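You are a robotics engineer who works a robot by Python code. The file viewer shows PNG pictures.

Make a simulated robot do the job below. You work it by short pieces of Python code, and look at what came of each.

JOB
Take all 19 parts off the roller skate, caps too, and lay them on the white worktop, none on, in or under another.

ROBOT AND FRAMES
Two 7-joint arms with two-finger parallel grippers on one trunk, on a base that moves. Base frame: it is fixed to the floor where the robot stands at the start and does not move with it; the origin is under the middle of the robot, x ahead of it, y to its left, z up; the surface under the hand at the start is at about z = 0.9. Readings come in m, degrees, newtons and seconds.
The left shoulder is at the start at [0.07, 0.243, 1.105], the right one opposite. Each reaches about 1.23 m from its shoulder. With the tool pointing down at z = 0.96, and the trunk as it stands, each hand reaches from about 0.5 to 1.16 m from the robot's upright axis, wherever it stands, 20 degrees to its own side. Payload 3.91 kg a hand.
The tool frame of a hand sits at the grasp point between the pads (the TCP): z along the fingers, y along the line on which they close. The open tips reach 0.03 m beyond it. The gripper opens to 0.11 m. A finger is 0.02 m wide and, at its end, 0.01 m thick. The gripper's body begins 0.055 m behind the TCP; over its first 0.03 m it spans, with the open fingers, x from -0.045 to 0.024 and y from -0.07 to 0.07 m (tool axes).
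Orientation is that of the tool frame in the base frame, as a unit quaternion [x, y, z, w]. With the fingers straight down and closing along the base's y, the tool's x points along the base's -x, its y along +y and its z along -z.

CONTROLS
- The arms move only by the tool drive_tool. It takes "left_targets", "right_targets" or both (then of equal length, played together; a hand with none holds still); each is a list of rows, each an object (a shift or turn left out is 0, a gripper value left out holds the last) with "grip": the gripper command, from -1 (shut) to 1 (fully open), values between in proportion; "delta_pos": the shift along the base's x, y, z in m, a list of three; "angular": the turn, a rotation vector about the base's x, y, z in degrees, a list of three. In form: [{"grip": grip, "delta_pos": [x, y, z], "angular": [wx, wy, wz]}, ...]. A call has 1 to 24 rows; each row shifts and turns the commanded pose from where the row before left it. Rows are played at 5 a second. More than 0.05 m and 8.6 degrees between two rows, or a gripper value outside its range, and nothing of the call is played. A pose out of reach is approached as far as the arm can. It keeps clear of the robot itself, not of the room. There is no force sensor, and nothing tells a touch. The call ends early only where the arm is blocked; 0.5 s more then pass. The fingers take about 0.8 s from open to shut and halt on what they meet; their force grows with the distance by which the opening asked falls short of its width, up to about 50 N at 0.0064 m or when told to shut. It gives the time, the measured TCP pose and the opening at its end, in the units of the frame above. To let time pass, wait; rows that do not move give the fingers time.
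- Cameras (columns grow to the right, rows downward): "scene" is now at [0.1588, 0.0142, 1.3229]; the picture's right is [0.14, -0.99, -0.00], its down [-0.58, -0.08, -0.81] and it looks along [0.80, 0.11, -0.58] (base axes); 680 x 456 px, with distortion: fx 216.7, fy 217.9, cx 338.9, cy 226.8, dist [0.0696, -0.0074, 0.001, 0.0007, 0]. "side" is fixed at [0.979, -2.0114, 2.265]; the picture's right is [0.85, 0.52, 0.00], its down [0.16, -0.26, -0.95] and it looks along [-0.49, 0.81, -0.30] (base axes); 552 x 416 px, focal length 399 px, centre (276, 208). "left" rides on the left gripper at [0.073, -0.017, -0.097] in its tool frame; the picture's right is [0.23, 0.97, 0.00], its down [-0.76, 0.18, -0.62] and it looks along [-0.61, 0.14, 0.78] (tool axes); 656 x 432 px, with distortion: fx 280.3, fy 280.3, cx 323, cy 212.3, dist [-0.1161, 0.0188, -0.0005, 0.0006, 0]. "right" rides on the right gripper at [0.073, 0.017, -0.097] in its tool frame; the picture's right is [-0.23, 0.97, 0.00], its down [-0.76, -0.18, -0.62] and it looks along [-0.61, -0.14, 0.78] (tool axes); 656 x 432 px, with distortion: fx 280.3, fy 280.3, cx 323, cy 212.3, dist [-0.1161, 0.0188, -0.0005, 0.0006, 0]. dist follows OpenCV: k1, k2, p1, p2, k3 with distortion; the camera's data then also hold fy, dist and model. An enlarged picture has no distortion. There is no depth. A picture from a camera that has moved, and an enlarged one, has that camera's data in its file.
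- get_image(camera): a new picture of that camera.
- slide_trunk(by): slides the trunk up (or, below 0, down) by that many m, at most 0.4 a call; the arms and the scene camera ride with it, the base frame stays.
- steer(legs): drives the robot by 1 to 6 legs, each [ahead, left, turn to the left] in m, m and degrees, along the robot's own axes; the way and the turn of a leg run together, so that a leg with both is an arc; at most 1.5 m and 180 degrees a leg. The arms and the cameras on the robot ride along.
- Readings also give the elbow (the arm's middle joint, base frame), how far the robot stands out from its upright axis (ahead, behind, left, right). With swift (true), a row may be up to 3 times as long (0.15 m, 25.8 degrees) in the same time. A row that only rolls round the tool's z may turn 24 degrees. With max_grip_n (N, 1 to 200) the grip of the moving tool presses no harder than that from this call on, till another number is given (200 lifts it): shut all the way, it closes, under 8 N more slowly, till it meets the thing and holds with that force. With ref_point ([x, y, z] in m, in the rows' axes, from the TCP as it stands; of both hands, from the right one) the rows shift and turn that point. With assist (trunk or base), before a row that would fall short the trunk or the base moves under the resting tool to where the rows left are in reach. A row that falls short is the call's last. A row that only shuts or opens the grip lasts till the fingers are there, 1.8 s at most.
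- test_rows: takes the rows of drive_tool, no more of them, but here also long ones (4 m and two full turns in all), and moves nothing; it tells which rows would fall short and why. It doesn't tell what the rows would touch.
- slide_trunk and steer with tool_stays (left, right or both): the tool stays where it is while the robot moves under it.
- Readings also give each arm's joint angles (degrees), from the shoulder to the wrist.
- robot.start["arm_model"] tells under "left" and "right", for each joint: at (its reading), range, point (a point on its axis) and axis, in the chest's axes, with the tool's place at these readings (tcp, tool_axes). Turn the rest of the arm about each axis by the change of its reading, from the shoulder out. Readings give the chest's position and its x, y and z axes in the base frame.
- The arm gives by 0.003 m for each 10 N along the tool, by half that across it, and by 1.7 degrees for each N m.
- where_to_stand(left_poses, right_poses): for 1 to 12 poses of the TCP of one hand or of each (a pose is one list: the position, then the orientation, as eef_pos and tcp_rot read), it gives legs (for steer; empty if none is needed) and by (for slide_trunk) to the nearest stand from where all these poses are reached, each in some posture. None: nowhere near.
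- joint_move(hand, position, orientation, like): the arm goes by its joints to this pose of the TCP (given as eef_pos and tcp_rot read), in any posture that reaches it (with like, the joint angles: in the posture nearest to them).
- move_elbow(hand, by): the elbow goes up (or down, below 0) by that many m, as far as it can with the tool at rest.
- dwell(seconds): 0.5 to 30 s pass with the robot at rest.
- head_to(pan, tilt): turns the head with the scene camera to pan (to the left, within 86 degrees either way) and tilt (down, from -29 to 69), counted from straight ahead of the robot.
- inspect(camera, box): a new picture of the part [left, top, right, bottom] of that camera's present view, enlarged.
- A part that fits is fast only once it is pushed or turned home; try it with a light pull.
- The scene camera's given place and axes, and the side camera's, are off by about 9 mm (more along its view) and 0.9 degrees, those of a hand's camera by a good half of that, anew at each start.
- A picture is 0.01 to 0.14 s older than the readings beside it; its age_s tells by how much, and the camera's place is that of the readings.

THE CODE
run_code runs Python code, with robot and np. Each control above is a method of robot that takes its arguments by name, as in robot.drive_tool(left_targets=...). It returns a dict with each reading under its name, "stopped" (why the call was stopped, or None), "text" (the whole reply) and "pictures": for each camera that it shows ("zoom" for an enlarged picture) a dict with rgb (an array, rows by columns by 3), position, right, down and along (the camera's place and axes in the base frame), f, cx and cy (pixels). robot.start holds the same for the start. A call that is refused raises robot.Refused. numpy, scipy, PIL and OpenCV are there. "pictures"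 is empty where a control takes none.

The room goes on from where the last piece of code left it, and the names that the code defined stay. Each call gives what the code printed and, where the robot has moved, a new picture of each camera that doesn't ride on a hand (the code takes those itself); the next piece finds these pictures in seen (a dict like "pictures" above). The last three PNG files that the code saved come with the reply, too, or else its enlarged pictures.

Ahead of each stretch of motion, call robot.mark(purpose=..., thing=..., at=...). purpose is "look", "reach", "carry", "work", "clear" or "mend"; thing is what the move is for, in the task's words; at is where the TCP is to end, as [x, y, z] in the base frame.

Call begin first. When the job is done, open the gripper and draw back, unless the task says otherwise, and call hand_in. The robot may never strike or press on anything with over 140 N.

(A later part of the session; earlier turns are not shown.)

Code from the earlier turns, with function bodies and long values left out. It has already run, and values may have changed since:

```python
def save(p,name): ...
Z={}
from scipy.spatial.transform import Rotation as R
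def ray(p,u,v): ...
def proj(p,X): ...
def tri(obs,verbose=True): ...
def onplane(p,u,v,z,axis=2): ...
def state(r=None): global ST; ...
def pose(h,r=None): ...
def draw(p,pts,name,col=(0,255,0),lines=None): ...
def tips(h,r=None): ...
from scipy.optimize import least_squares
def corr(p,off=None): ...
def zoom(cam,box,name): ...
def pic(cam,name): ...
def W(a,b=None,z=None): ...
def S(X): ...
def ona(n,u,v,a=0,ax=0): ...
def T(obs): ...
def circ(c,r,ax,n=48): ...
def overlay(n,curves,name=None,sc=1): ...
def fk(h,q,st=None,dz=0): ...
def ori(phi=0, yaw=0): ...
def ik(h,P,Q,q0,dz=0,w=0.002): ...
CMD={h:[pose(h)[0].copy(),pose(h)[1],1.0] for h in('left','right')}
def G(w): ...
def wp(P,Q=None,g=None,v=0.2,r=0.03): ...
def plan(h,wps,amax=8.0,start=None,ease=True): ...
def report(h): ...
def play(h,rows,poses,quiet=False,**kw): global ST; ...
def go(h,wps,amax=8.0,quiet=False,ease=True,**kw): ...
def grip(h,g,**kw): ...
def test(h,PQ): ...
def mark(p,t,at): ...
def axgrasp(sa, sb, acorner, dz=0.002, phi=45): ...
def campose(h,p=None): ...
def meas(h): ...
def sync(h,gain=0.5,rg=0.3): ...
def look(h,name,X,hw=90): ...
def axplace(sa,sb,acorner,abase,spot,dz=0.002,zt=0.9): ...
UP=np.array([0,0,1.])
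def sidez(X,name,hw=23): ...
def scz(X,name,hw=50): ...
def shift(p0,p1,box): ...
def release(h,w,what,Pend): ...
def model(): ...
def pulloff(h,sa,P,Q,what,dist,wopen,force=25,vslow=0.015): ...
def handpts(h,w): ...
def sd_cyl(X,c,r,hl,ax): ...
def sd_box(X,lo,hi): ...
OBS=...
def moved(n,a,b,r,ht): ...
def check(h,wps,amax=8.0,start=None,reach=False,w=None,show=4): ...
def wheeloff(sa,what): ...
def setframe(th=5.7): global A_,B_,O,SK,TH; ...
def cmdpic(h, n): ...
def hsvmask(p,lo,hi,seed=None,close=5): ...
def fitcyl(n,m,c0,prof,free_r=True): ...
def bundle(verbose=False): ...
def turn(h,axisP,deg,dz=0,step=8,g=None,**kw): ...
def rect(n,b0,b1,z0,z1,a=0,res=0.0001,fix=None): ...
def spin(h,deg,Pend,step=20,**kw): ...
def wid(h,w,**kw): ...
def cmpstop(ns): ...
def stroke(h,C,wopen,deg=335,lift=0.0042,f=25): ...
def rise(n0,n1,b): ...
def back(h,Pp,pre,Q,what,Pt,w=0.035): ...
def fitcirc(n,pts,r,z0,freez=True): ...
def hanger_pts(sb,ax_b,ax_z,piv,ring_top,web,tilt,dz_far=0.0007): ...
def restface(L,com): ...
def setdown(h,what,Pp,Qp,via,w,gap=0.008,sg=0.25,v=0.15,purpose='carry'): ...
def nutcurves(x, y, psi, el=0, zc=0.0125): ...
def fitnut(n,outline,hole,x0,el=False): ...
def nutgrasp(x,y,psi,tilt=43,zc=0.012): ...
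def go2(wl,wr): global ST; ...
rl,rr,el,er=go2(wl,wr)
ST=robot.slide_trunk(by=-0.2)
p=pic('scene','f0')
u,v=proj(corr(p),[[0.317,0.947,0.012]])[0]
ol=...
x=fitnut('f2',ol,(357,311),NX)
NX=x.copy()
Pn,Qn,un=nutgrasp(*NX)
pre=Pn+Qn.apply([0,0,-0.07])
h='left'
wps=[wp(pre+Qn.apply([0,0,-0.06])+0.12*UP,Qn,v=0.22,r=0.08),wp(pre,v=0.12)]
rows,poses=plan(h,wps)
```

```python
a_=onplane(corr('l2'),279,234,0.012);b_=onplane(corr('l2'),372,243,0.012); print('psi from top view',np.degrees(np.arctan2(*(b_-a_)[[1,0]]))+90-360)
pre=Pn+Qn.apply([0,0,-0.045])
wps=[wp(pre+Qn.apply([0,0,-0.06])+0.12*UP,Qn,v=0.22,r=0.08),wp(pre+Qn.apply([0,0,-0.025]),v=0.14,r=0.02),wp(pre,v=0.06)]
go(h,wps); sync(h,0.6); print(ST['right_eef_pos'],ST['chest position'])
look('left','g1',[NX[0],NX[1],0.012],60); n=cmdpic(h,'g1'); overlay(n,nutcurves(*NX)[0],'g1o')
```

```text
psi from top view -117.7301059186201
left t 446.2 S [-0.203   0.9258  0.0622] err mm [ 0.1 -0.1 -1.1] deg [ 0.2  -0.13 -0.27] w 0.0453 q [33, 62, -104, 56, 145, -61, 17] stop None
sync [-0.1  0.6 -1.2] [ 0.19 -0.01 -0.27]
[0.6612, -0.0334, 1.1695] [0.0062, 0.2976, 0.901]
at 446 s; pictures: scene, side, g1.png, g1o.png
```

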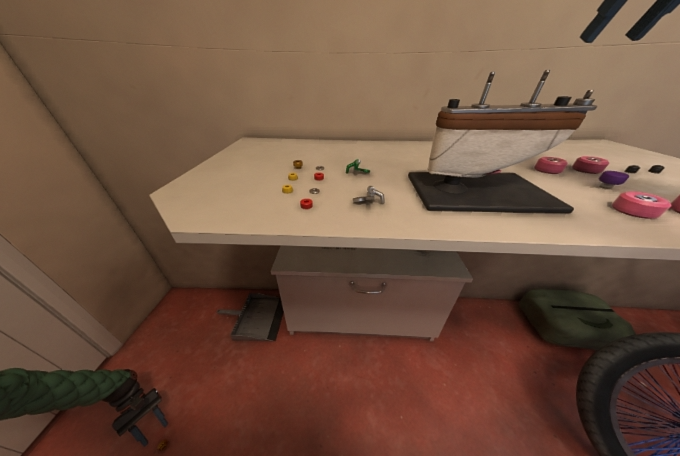

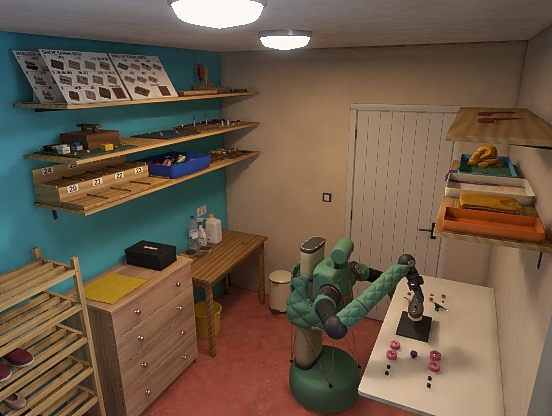

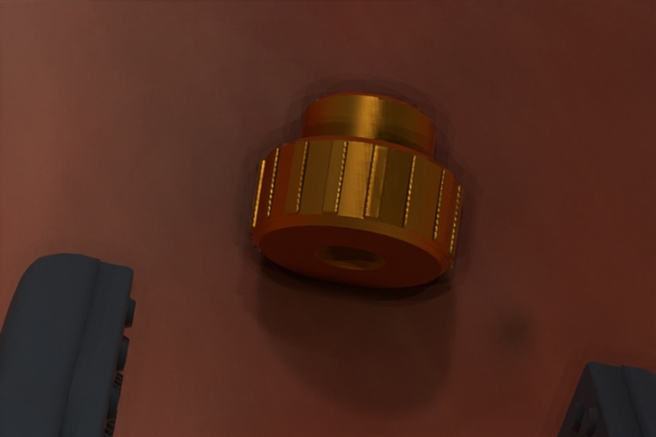

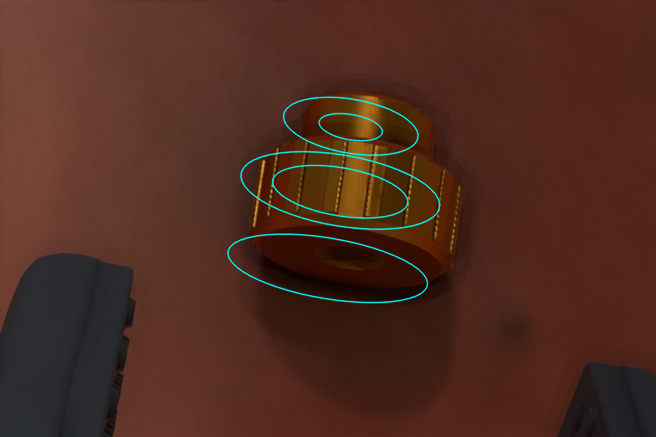

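```python
p=pic('scene','f0'); u,v=proj(corr(p),[[0.325,0.96,0.025]])[0]
zoom('scene',[u-32,v-25,u+32,min(v+18,456)],'f3')
olh=[(252,232),(255,200),(260,162),(280,146),(303,112),(318,98),(355,92),(395,97),(425,111),(435,124),(448,170),(462,187),(461,225),(454,262),(440,277),(410,287),(370,287),(320,279),(280,265),(258,248)]
def fit2(items,x0):
    t=np.linspace(0,2*np.pi,24,endpoint=False); D=np.stack([np.cos(t),np.sin(t)],1)
    def res(x):
        C,hc=nutcurves(x[0],x[1],x[2],0,x[3]); out=[]
        for n,ol in items:
            p=corr(n); out+=list(((proj(p,np.concatenate(C))@D.T).max(0)-(np.array(ol,float)@D.T).max(0))/p['f']*np.linalg.norm(hc-p['position'])*1000)
        return out
    s=least_squares(res,x0,x_scale=[.001,.001,.05,.001]); print(s.x,np.degrees(s.x[2]),np.sqrt(np.mean(s.fun**2))); return s.x
fit2([('g1c',olh),('f2',ol)],list(NX)+[0.0125]); fit2([('g1c',olh)],list(NX)+[0.0125])
x=fitnut('g1c',olh,None,NX)
draw(corr('f3'),tips('left'),'f3o.png')
```

```text
[ 0.3157  0.9464 -2.1597  0.0142] -123.7399842046241 1.5735227290723544
[ 0.3113  0.9455 -2.068   0.0066] -118.48652303169607 0.3939596235434489
[0.313  0.9469] [-118.1088] rms 4.5617607974023295
at 446 s; pictures: f0.png, f3.png, f3o.png
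```

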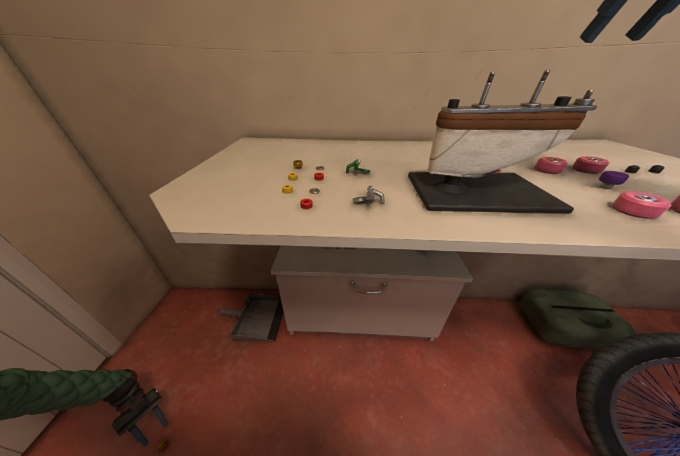

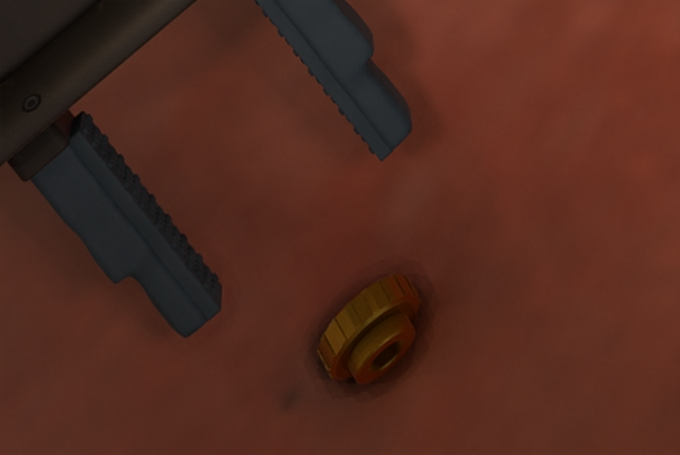

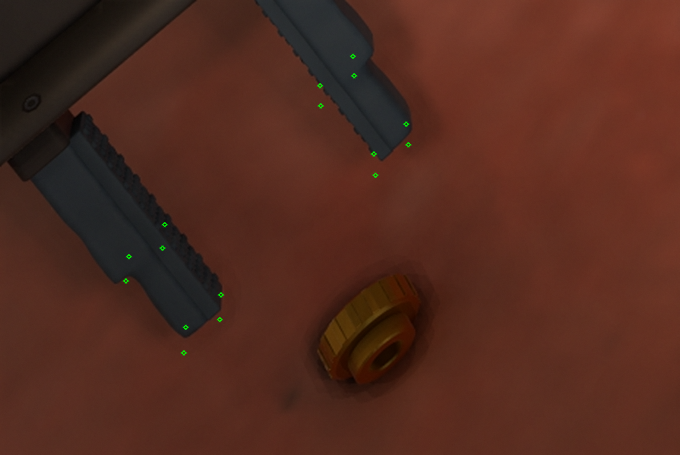

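```python
NX=x.copy(); Pn,Qn,un=nutgrasp(*NX); Pn=Pn+0.0005*UP
go(h,[wp(Pn+Qn.apply([0,0,-0.02])+0.003*UP,Qn,G(0.04),v=0.05,r=0.01),wp(Pn,v=0.035)]); sync(h,0,0)
look('left','g2',[NX[0],NX[1],0.012],70)
p=pic('scene','f0'); u,v=proj(corr(p),[[0.317,0.947,0.02]])[0]
zoom('scene',[u-25,v-20,u+25,min(v+14,456)],'f3')
```

```text
left t 448.3 S [-0.2231  0.902   0.0317] err mm [1.5 0.8 0.8] deg [-0.11 -0.09  0.11] w 0.0424 q [27, 61, -98, 56, 144, -59, 18] stop None
sync [0.9 1.  0.7] [-0.11 -0.07  0.17]
at 448 s; pictures: scene, side, g2.png, f0.png, f3.png
```

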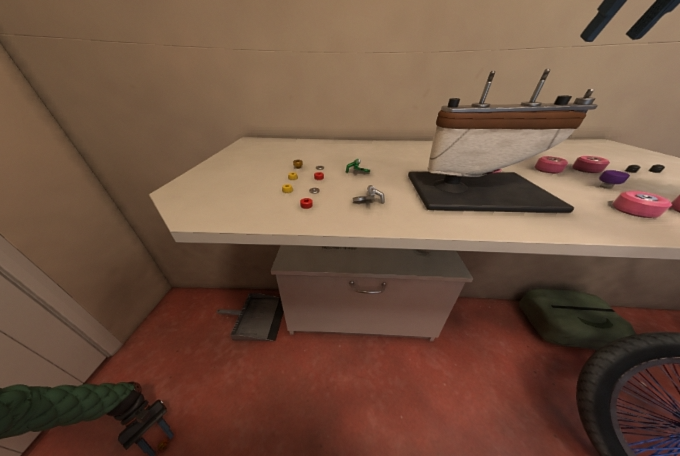

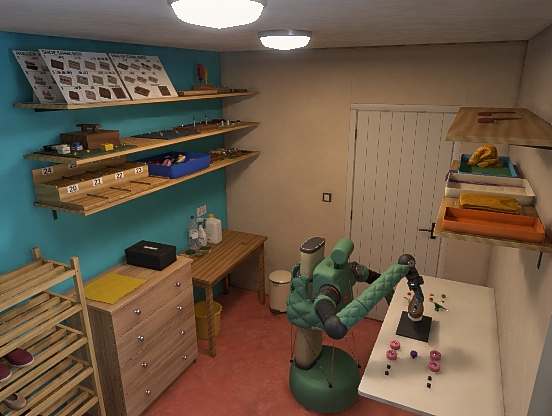

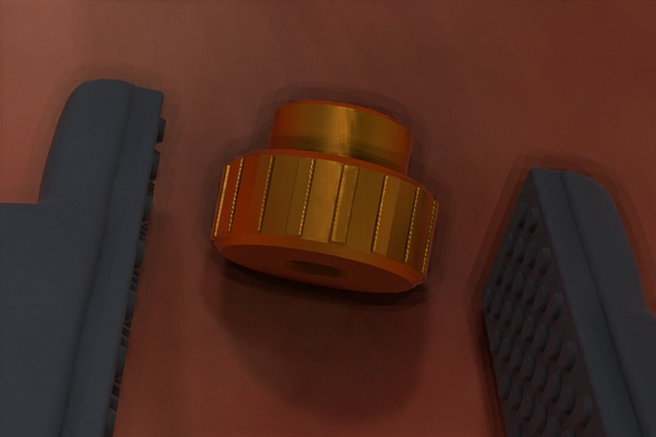

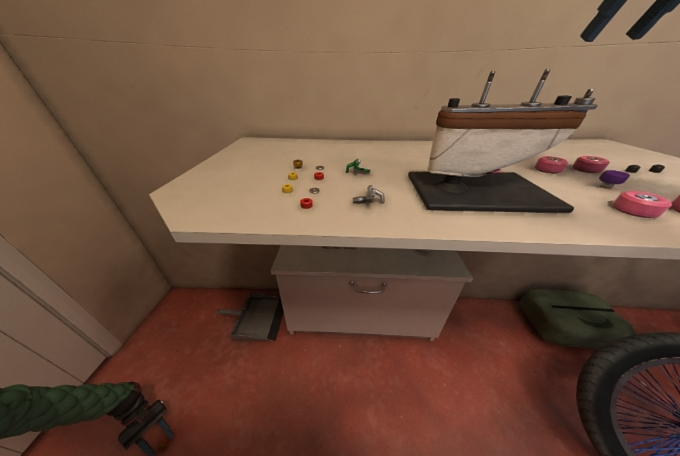

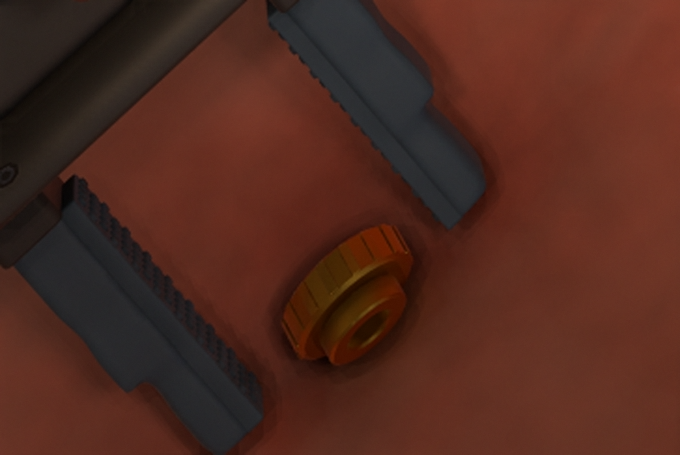

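```python
go(h,[wp(Pn-0.0012*UP,v=0.02)],quiet=True)
grip(h,-1,max_grip_n=25)
look('left','g3',[NX[0],NX[1],0.012],70)
go(h,[wp(Pn+0.04*UP,v=0.06)])
Xn=CMD[h][0]+CMD[h][1].apply([0,0,0.024])
look('left','g4',Xn,70)
```

```text
left t 450.4 S [-0.2238  0.9011  0.03  ] err mm [ 0.8 -0.1  0.3] deg [-0.01  0.29  0.2 ] w 0.0223 q [27, 60, -98, 55, 144, -59, 18] stop None
left t 451.9 S [-0.224   0.9023  0.0697] err mm [ 0.6  1.1 -1.2] deg [-0.01  0.29  0.2 ] w 0.0223 q [29, 65, -97, 63, 141, -58, 21] stop None
at 452 s; pictures: scene, side, g3.png, g4.png
```

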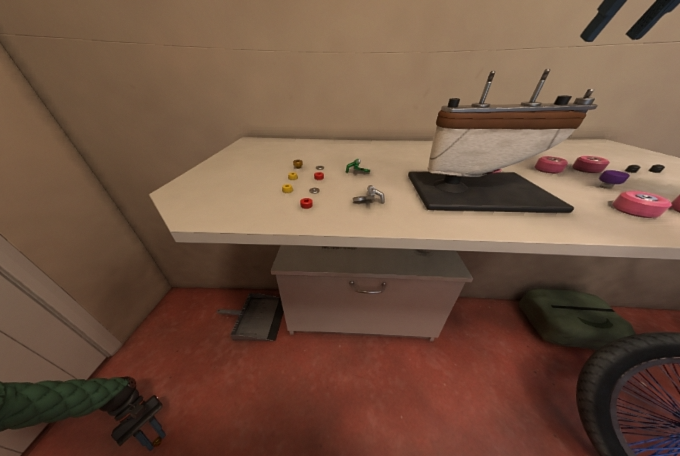

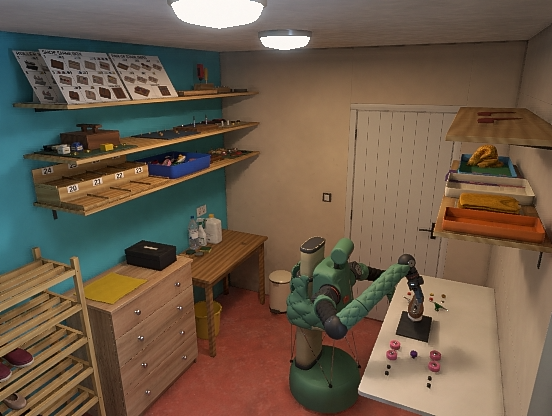

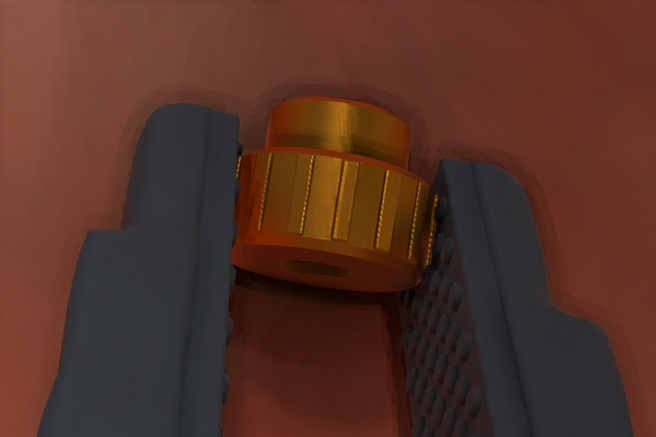

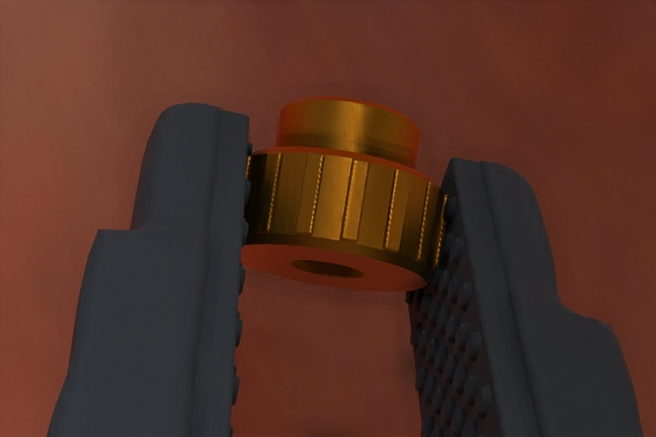

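```python
Qp=ori(47,0); Pp=W(0.14,0.48,0.9294)
mark('mend','dropped toe kingpin nut',Pp)
go(h,[wp(Pn+0.08*UP,v=0.06)],max_grip_n=16)
look('left','g5',CMD[h][0]+CMD[h][1].apply([0,0,0.024]),70)
Qm=R.from_euler('z',40,degrees=True)*R.from_euler('y',-25,degrees=True)*R.from_quat([0,1,0,0])
wps=[wp([0.36,0.98,0.45],R.from_euler('z',55,degrees=True)*R.from_quat([0,1,0,0]),v=0.16,r=0.1),wp([0.45,0.98,0.85],Qm,v=0.16)]
rows,poses=plan(h,wps); print(len(rows)); test(h,[(p[0],p[1]) for p in poses[::-1][::2][::-1]])
q=np.array(ST['left_joint angles'])
for p_ in poses[::4]+[poses[-1]]:
    q,e=ik(h,p_[0],p_[1],q); pts=fk(h,q)[2]; print(q.round(0),round(e,2),pts[3],pts[5])
```

```text
left t 453.1 S [-0.2243  0.9011  0.1102] err mm [ 0.3 -0.  -0.7] deg [-0.02 -0.29  0.16] w 0.0225 q [31, 70, -99, 70, 140, -57, 24] stop None
25
every row is in reach
[ 33.  71. -99.  72. 137. -56.  26.] 0.0 [0.1768 1.0393 0.7215] [0.3815 1.0726 0.2659]
[ 38.  86. -96.  95. 113. -46.  46.] 0.0 [0.1103 1.0768 0.8421] [0.3771 1.0401 0.4201]
[ 41.  98. -90. 111.  89. -46.  66.] 0.0 [0.0408 1.0801 0.9326] [0.3677 1.0031 0.5613]
[ 45. 108. -83. 123.  77. -52.  74.] 0.0 [-0.0193  1.0663  0.9955] [0.3647 0.9723 0.6883]
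[ 49. 114. -73. 128.  78. -59.  71.] 0.0 [-0.0648  1.0487  1.032 ] [0.3733 0.9552 0.8087]
[ 52. 117. -62. 130.  82. -66.  65.] 0.0 [-0.0941  1.0358  1.0477] [0.3817 0.9397 0.9255]
[ 55. 117. -51. 129.  85. -72.  60.] 0.0 [-0.1002  1.0335  1.0485] [0.3885 0.9284 1.0222]
[ 55. 117. -51. 129.  85. -72.  60.] 0.0 [-0.1002  1.0335  1.0485] [0.3885 0.9284 1.0222]
at 453 s; pictures: scene, side, g5.png
```

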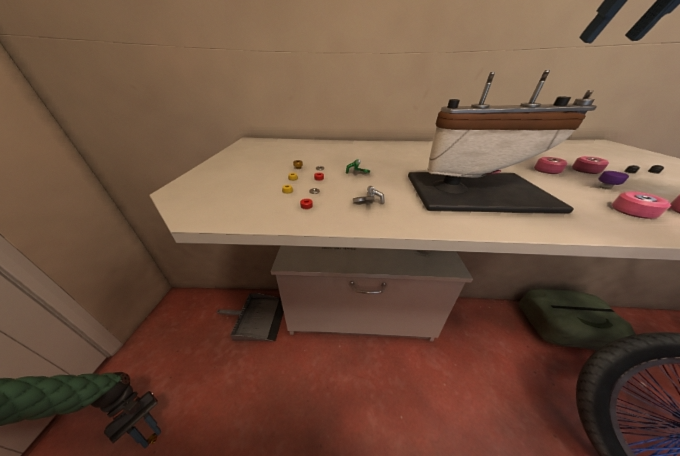

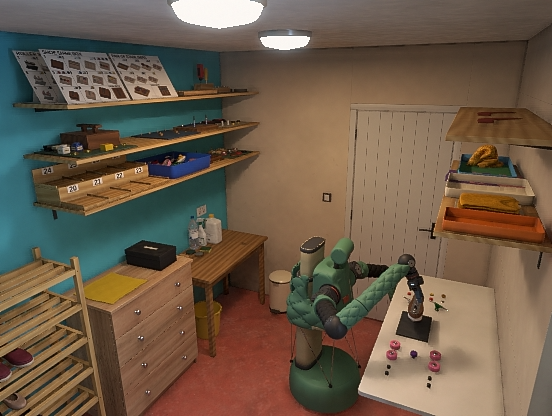

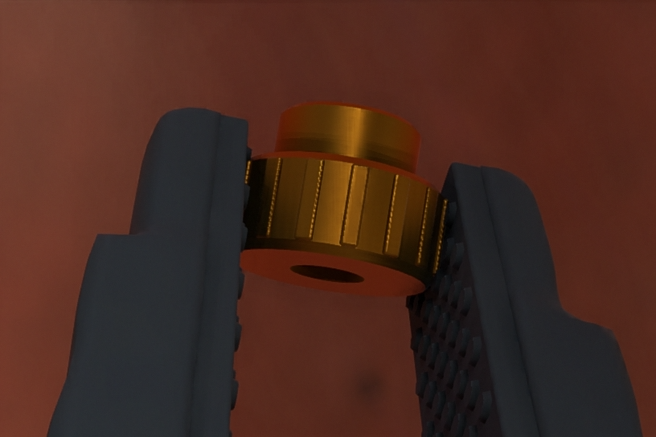

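```python
go(h,wps)
assert ST['left_gripper_width']>0.02
ST=robot.slide_trunk(by=0.2); print(ST['text'])
for h_ in('left','right'):
    P_,Q_=meas(h_); CMD[h_]=[P_,Q_,CMD[h_][2]]
look('left','g5',CMD[h][0]+CMD[h][1].apply([0,0,0.024]),70)
OBS['table']=('b',[-.17,-.63,.8],[.43,.72,.9])
via=[wp(W(0.12,0.56,1.03),ori(45,0),v=0.15,r=0.08)]
b=check(h,via+[wp(Pp+0.05*UP,Qp,v=0.15,r=0.04),wp(Pp,v=0.08)],w=0.036,show=6,reach=True)
```

```text
left t 459.7 S [-0.0933  0.9071  0.8489] err mm [ 0.7 -0.1 -1.1] deg [-0.16  0.14 -0.03] w 0.0225 q [62, 116, -55, 129, 83, -76, 60] stop None
clock: 462.8
left_eef_pos: [0.4516, 0.9789, 1.0482]
left_tcp_rot: [-0.334, 0.918, 0.073, 0.202]
left_gripper_width: 0.0225
left_joint angles: [61.5, 116.1, -54.8, 129.4, 83.7, -75.9, 59.9]
left_elbow: [-0.104, 1.0375, 1.2198]
right_eef_pos: [0.6606, -0.0327, 1.3691]
right_tcp_rot: [-0.05, 0.975, 0.009, 0.215]
right_gripper_width: 0.0526
right_joint angles: [120.8, 58.3, -76.5, 107.1, -79.8, 104.7, -134.4]
right_elbow: [0.3339, -0.39, 1.2718]
trunk travel left (down, up): [-0.547, 0.393]
robot x, y, heading: [-0.0029, 0.2955, -0.1]
stands out: [0.686, 0.27, 0.829, 0.772]
chest position: [0.0055, 0.2979, 1.1014]
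chest axes: [[1.0, -0.0023, -0.005], [0.0022, 1.0, -0.0013], [0.005, 0.0013, 1.0]]
head pan, tilt: [7.8, 35.2]
21 rows [('table', (0.0016, 20)), ('nutheel', (0.0343, 20)), ('yellowtoe', (0.0382, 20)), ('yellowheel', (0.0388, 20)), ('redheel', (0.0763, 20)), ('washerheel', (0.0852, 20))]
every row is in reach
at 463 s; pictures: scene, side, g5.png
```

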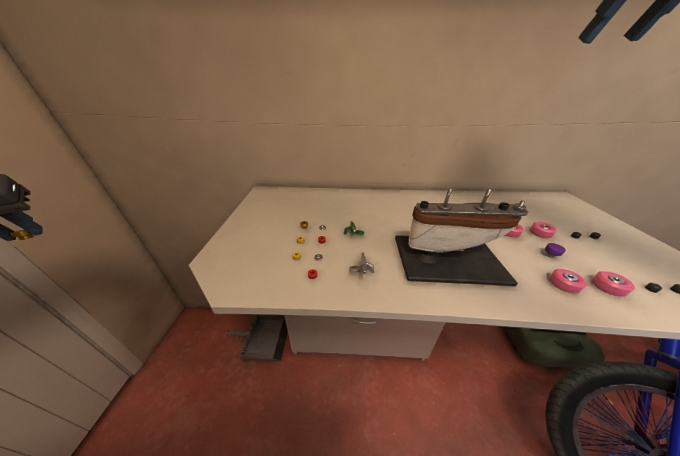

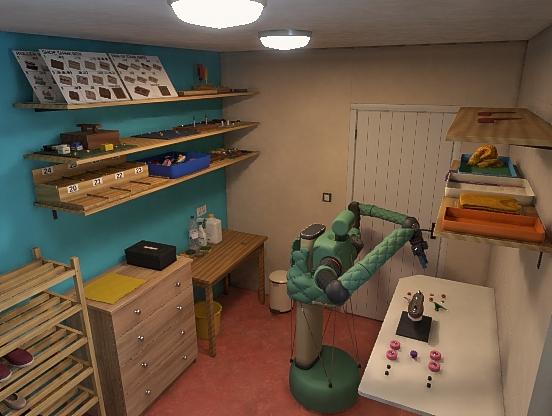

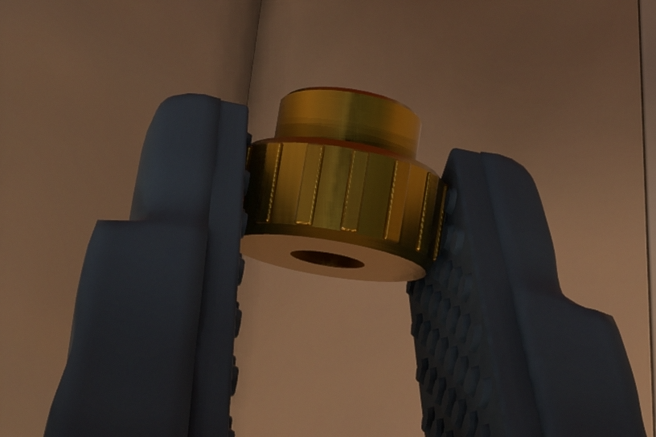

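```python
Pp=W(0.14,0.48,0.9297)
setdown(h,'dropped toe kingpin nut',Pp,Qp,via,0.036,gap=0.008,sg=0.5,purpose='mend')
look('left','g6',CMD[h][0]+CMD[h][1].apply([0,0,0.024]),110); scz(W(.15,.47,.91),'a2',30)
```

```text
sync [-2.1  0.4  1.3] [-0.04 -0.15 -0.36]
left t 469.1 S [0.1394 0.4798 0.931 ] err mm [-0.6 -0.2  1.8] deg [-0.07 -0.18 -0.25] w 0.0225 q [58, 60, -57, 130, 36, -85, 67] stop None
sync [-0.4  1.   0.7] [-0.06 -0.16 -0.21]
at 469 s; pictures: scene, side, g6.png, a2.png
```

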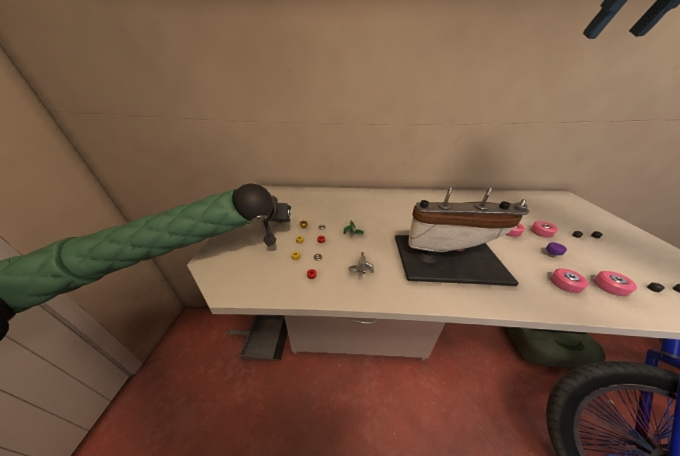

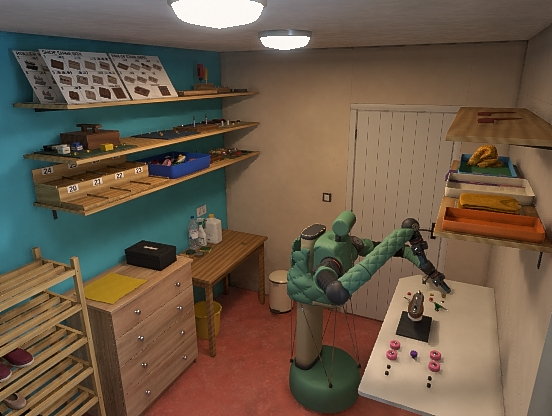

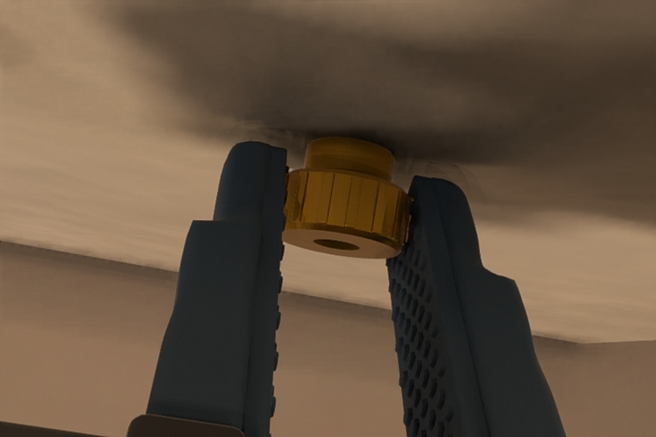

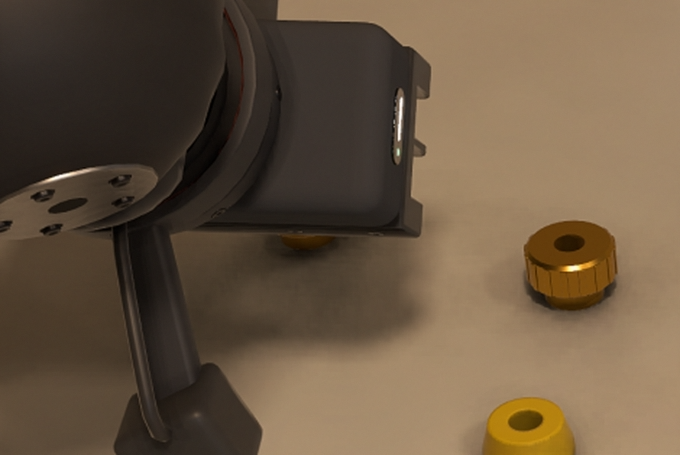

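```python
go(h,[wp(CMD[h][0]-0.0007*UP,v=0.02)],quiet=True)
end=W(0.08,0.54,1.17)
release(h,0.04,'toe kingpin nut',end)
go(h,[wp(Pp+0.045*UP-0.005*A_,v=0.08,r=0.03),wp(end,ori(25,0),1.0,v=0.2)])
scz(W(.04,.34,.91),'e1',65); scz(W(.02,-.36,.91),'e2',95); scz(W(0,0,1.0),'e3',80)
```

```text
left t 473.0 S [0.0827 0.5406 1.1716] err mm [2.7 0.6 1.6] deg [ 0.14 -0.21 -0.03] w 0.1099 q [87, 63, -56, 123, 83, -106, 60] stop None
at 473 s; pictures: scene, side, e1.png, e2.png, e3.png
```

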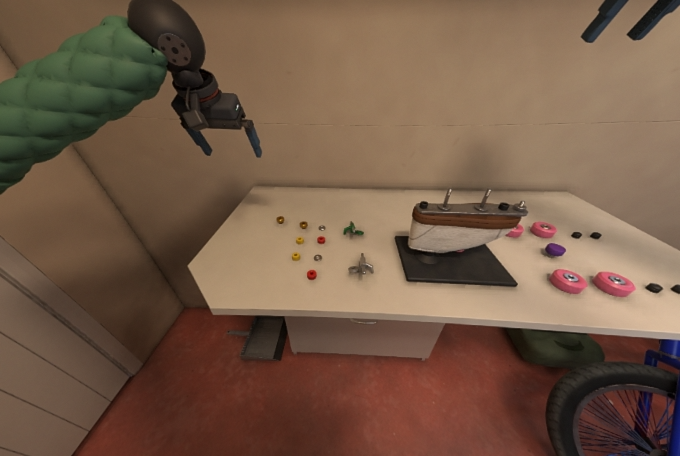

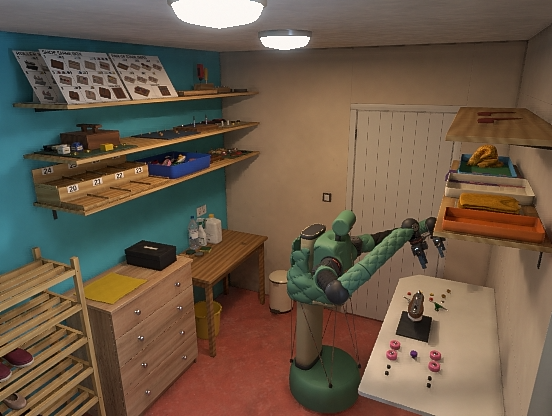

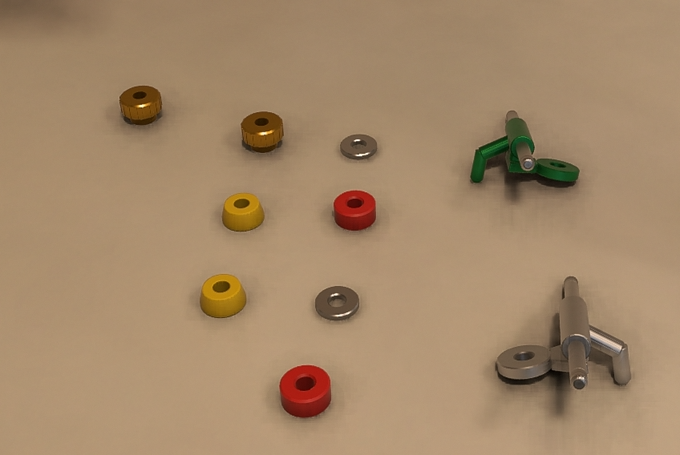

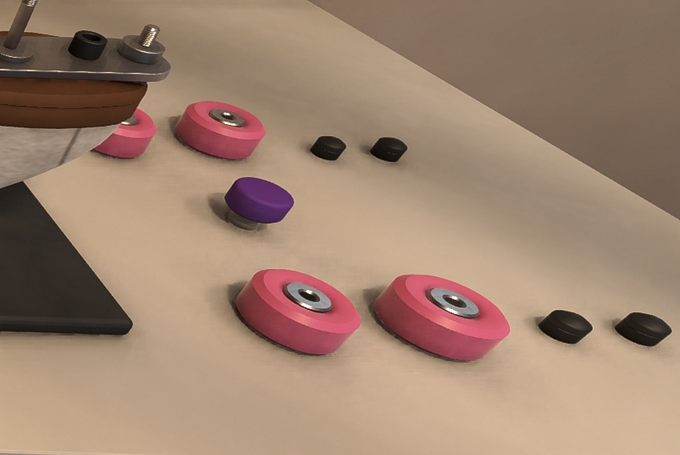

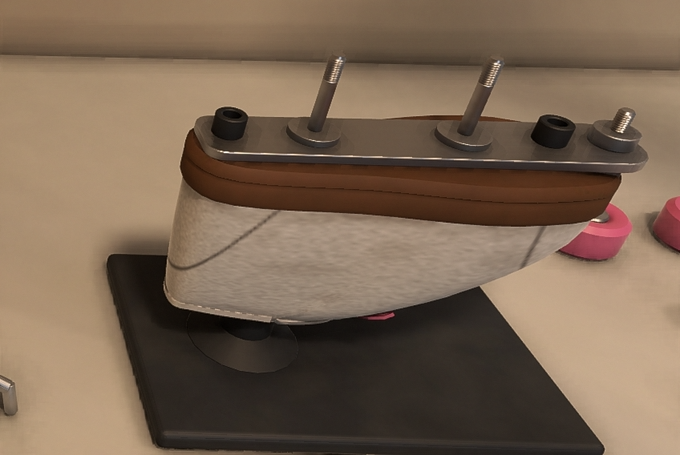

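```python
mark('clear','hands',CMD['right'][0])
grip('right',1.0)
a=Z['e1']; b=scz(W(.04,.34,.91),'e4',65)
for nm,box in[('nut',(110,75,170,130)),('green hanger',(460,100,590,195)),('steel hanger',(490,265,640,400)),('red',(270,355,340,425))]: print(nm,shift(a,b,box))
zoom('side',[365,275,470,400],'e5')
```

```text
right t 474.6 S [ 0.0149 -0.1214  1.3691] err mm [-0.   0.3 -0.7] deg [0.04 0.04 0.04] w 0.1098 q [121, 58, -77, 108, -80, 105, -134] stop None
nut (array([ 0.048 , -0.1638], dtype=float32), 0.9906569719314575)
green hanger (array([ 0.3806, -0.0615], dtype=float32), 0.9968606233596802)
steel hanger (array([0.3826, 0.1476], dtype=float32), 0.9927076101303101)
red (array([0.236, 0.202], dtype=float32), 0.9958839416503906)
at 475 s; pictures: scene, side, e4.png, e5.png
```

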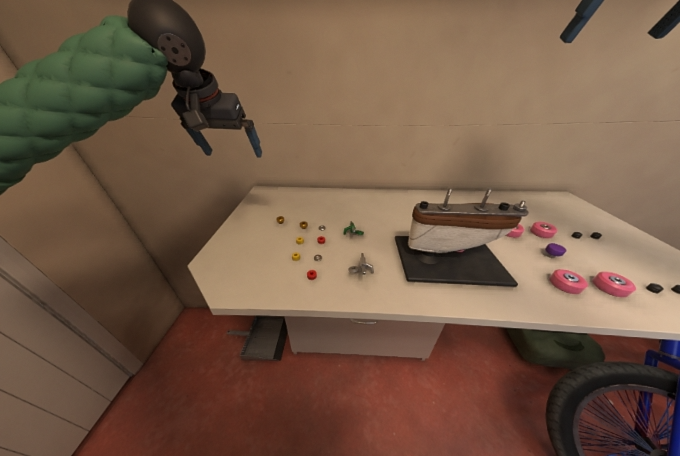

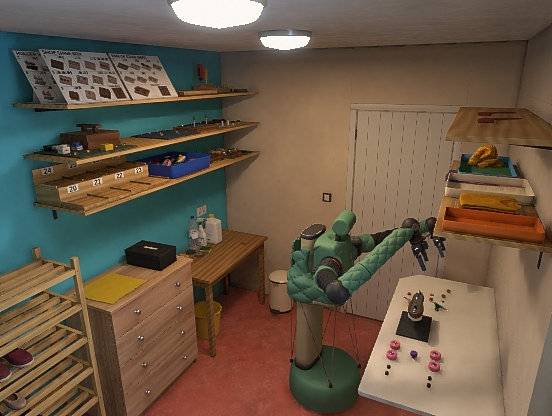

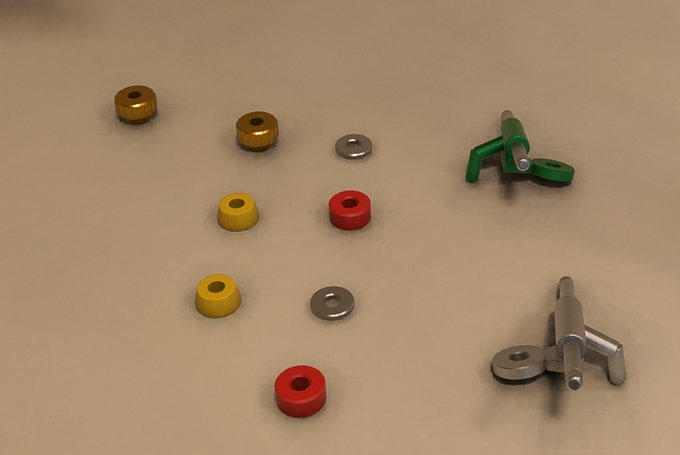

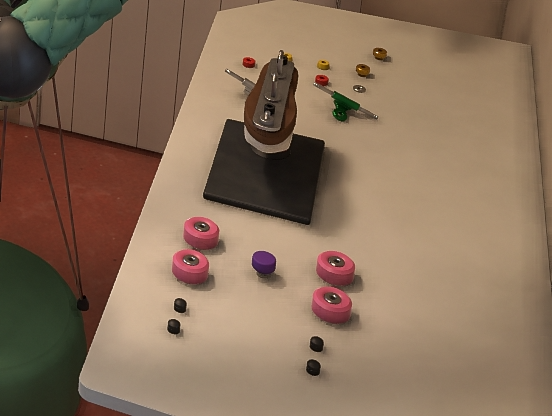

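Request:
hand_in()

```text
Handed in.
```

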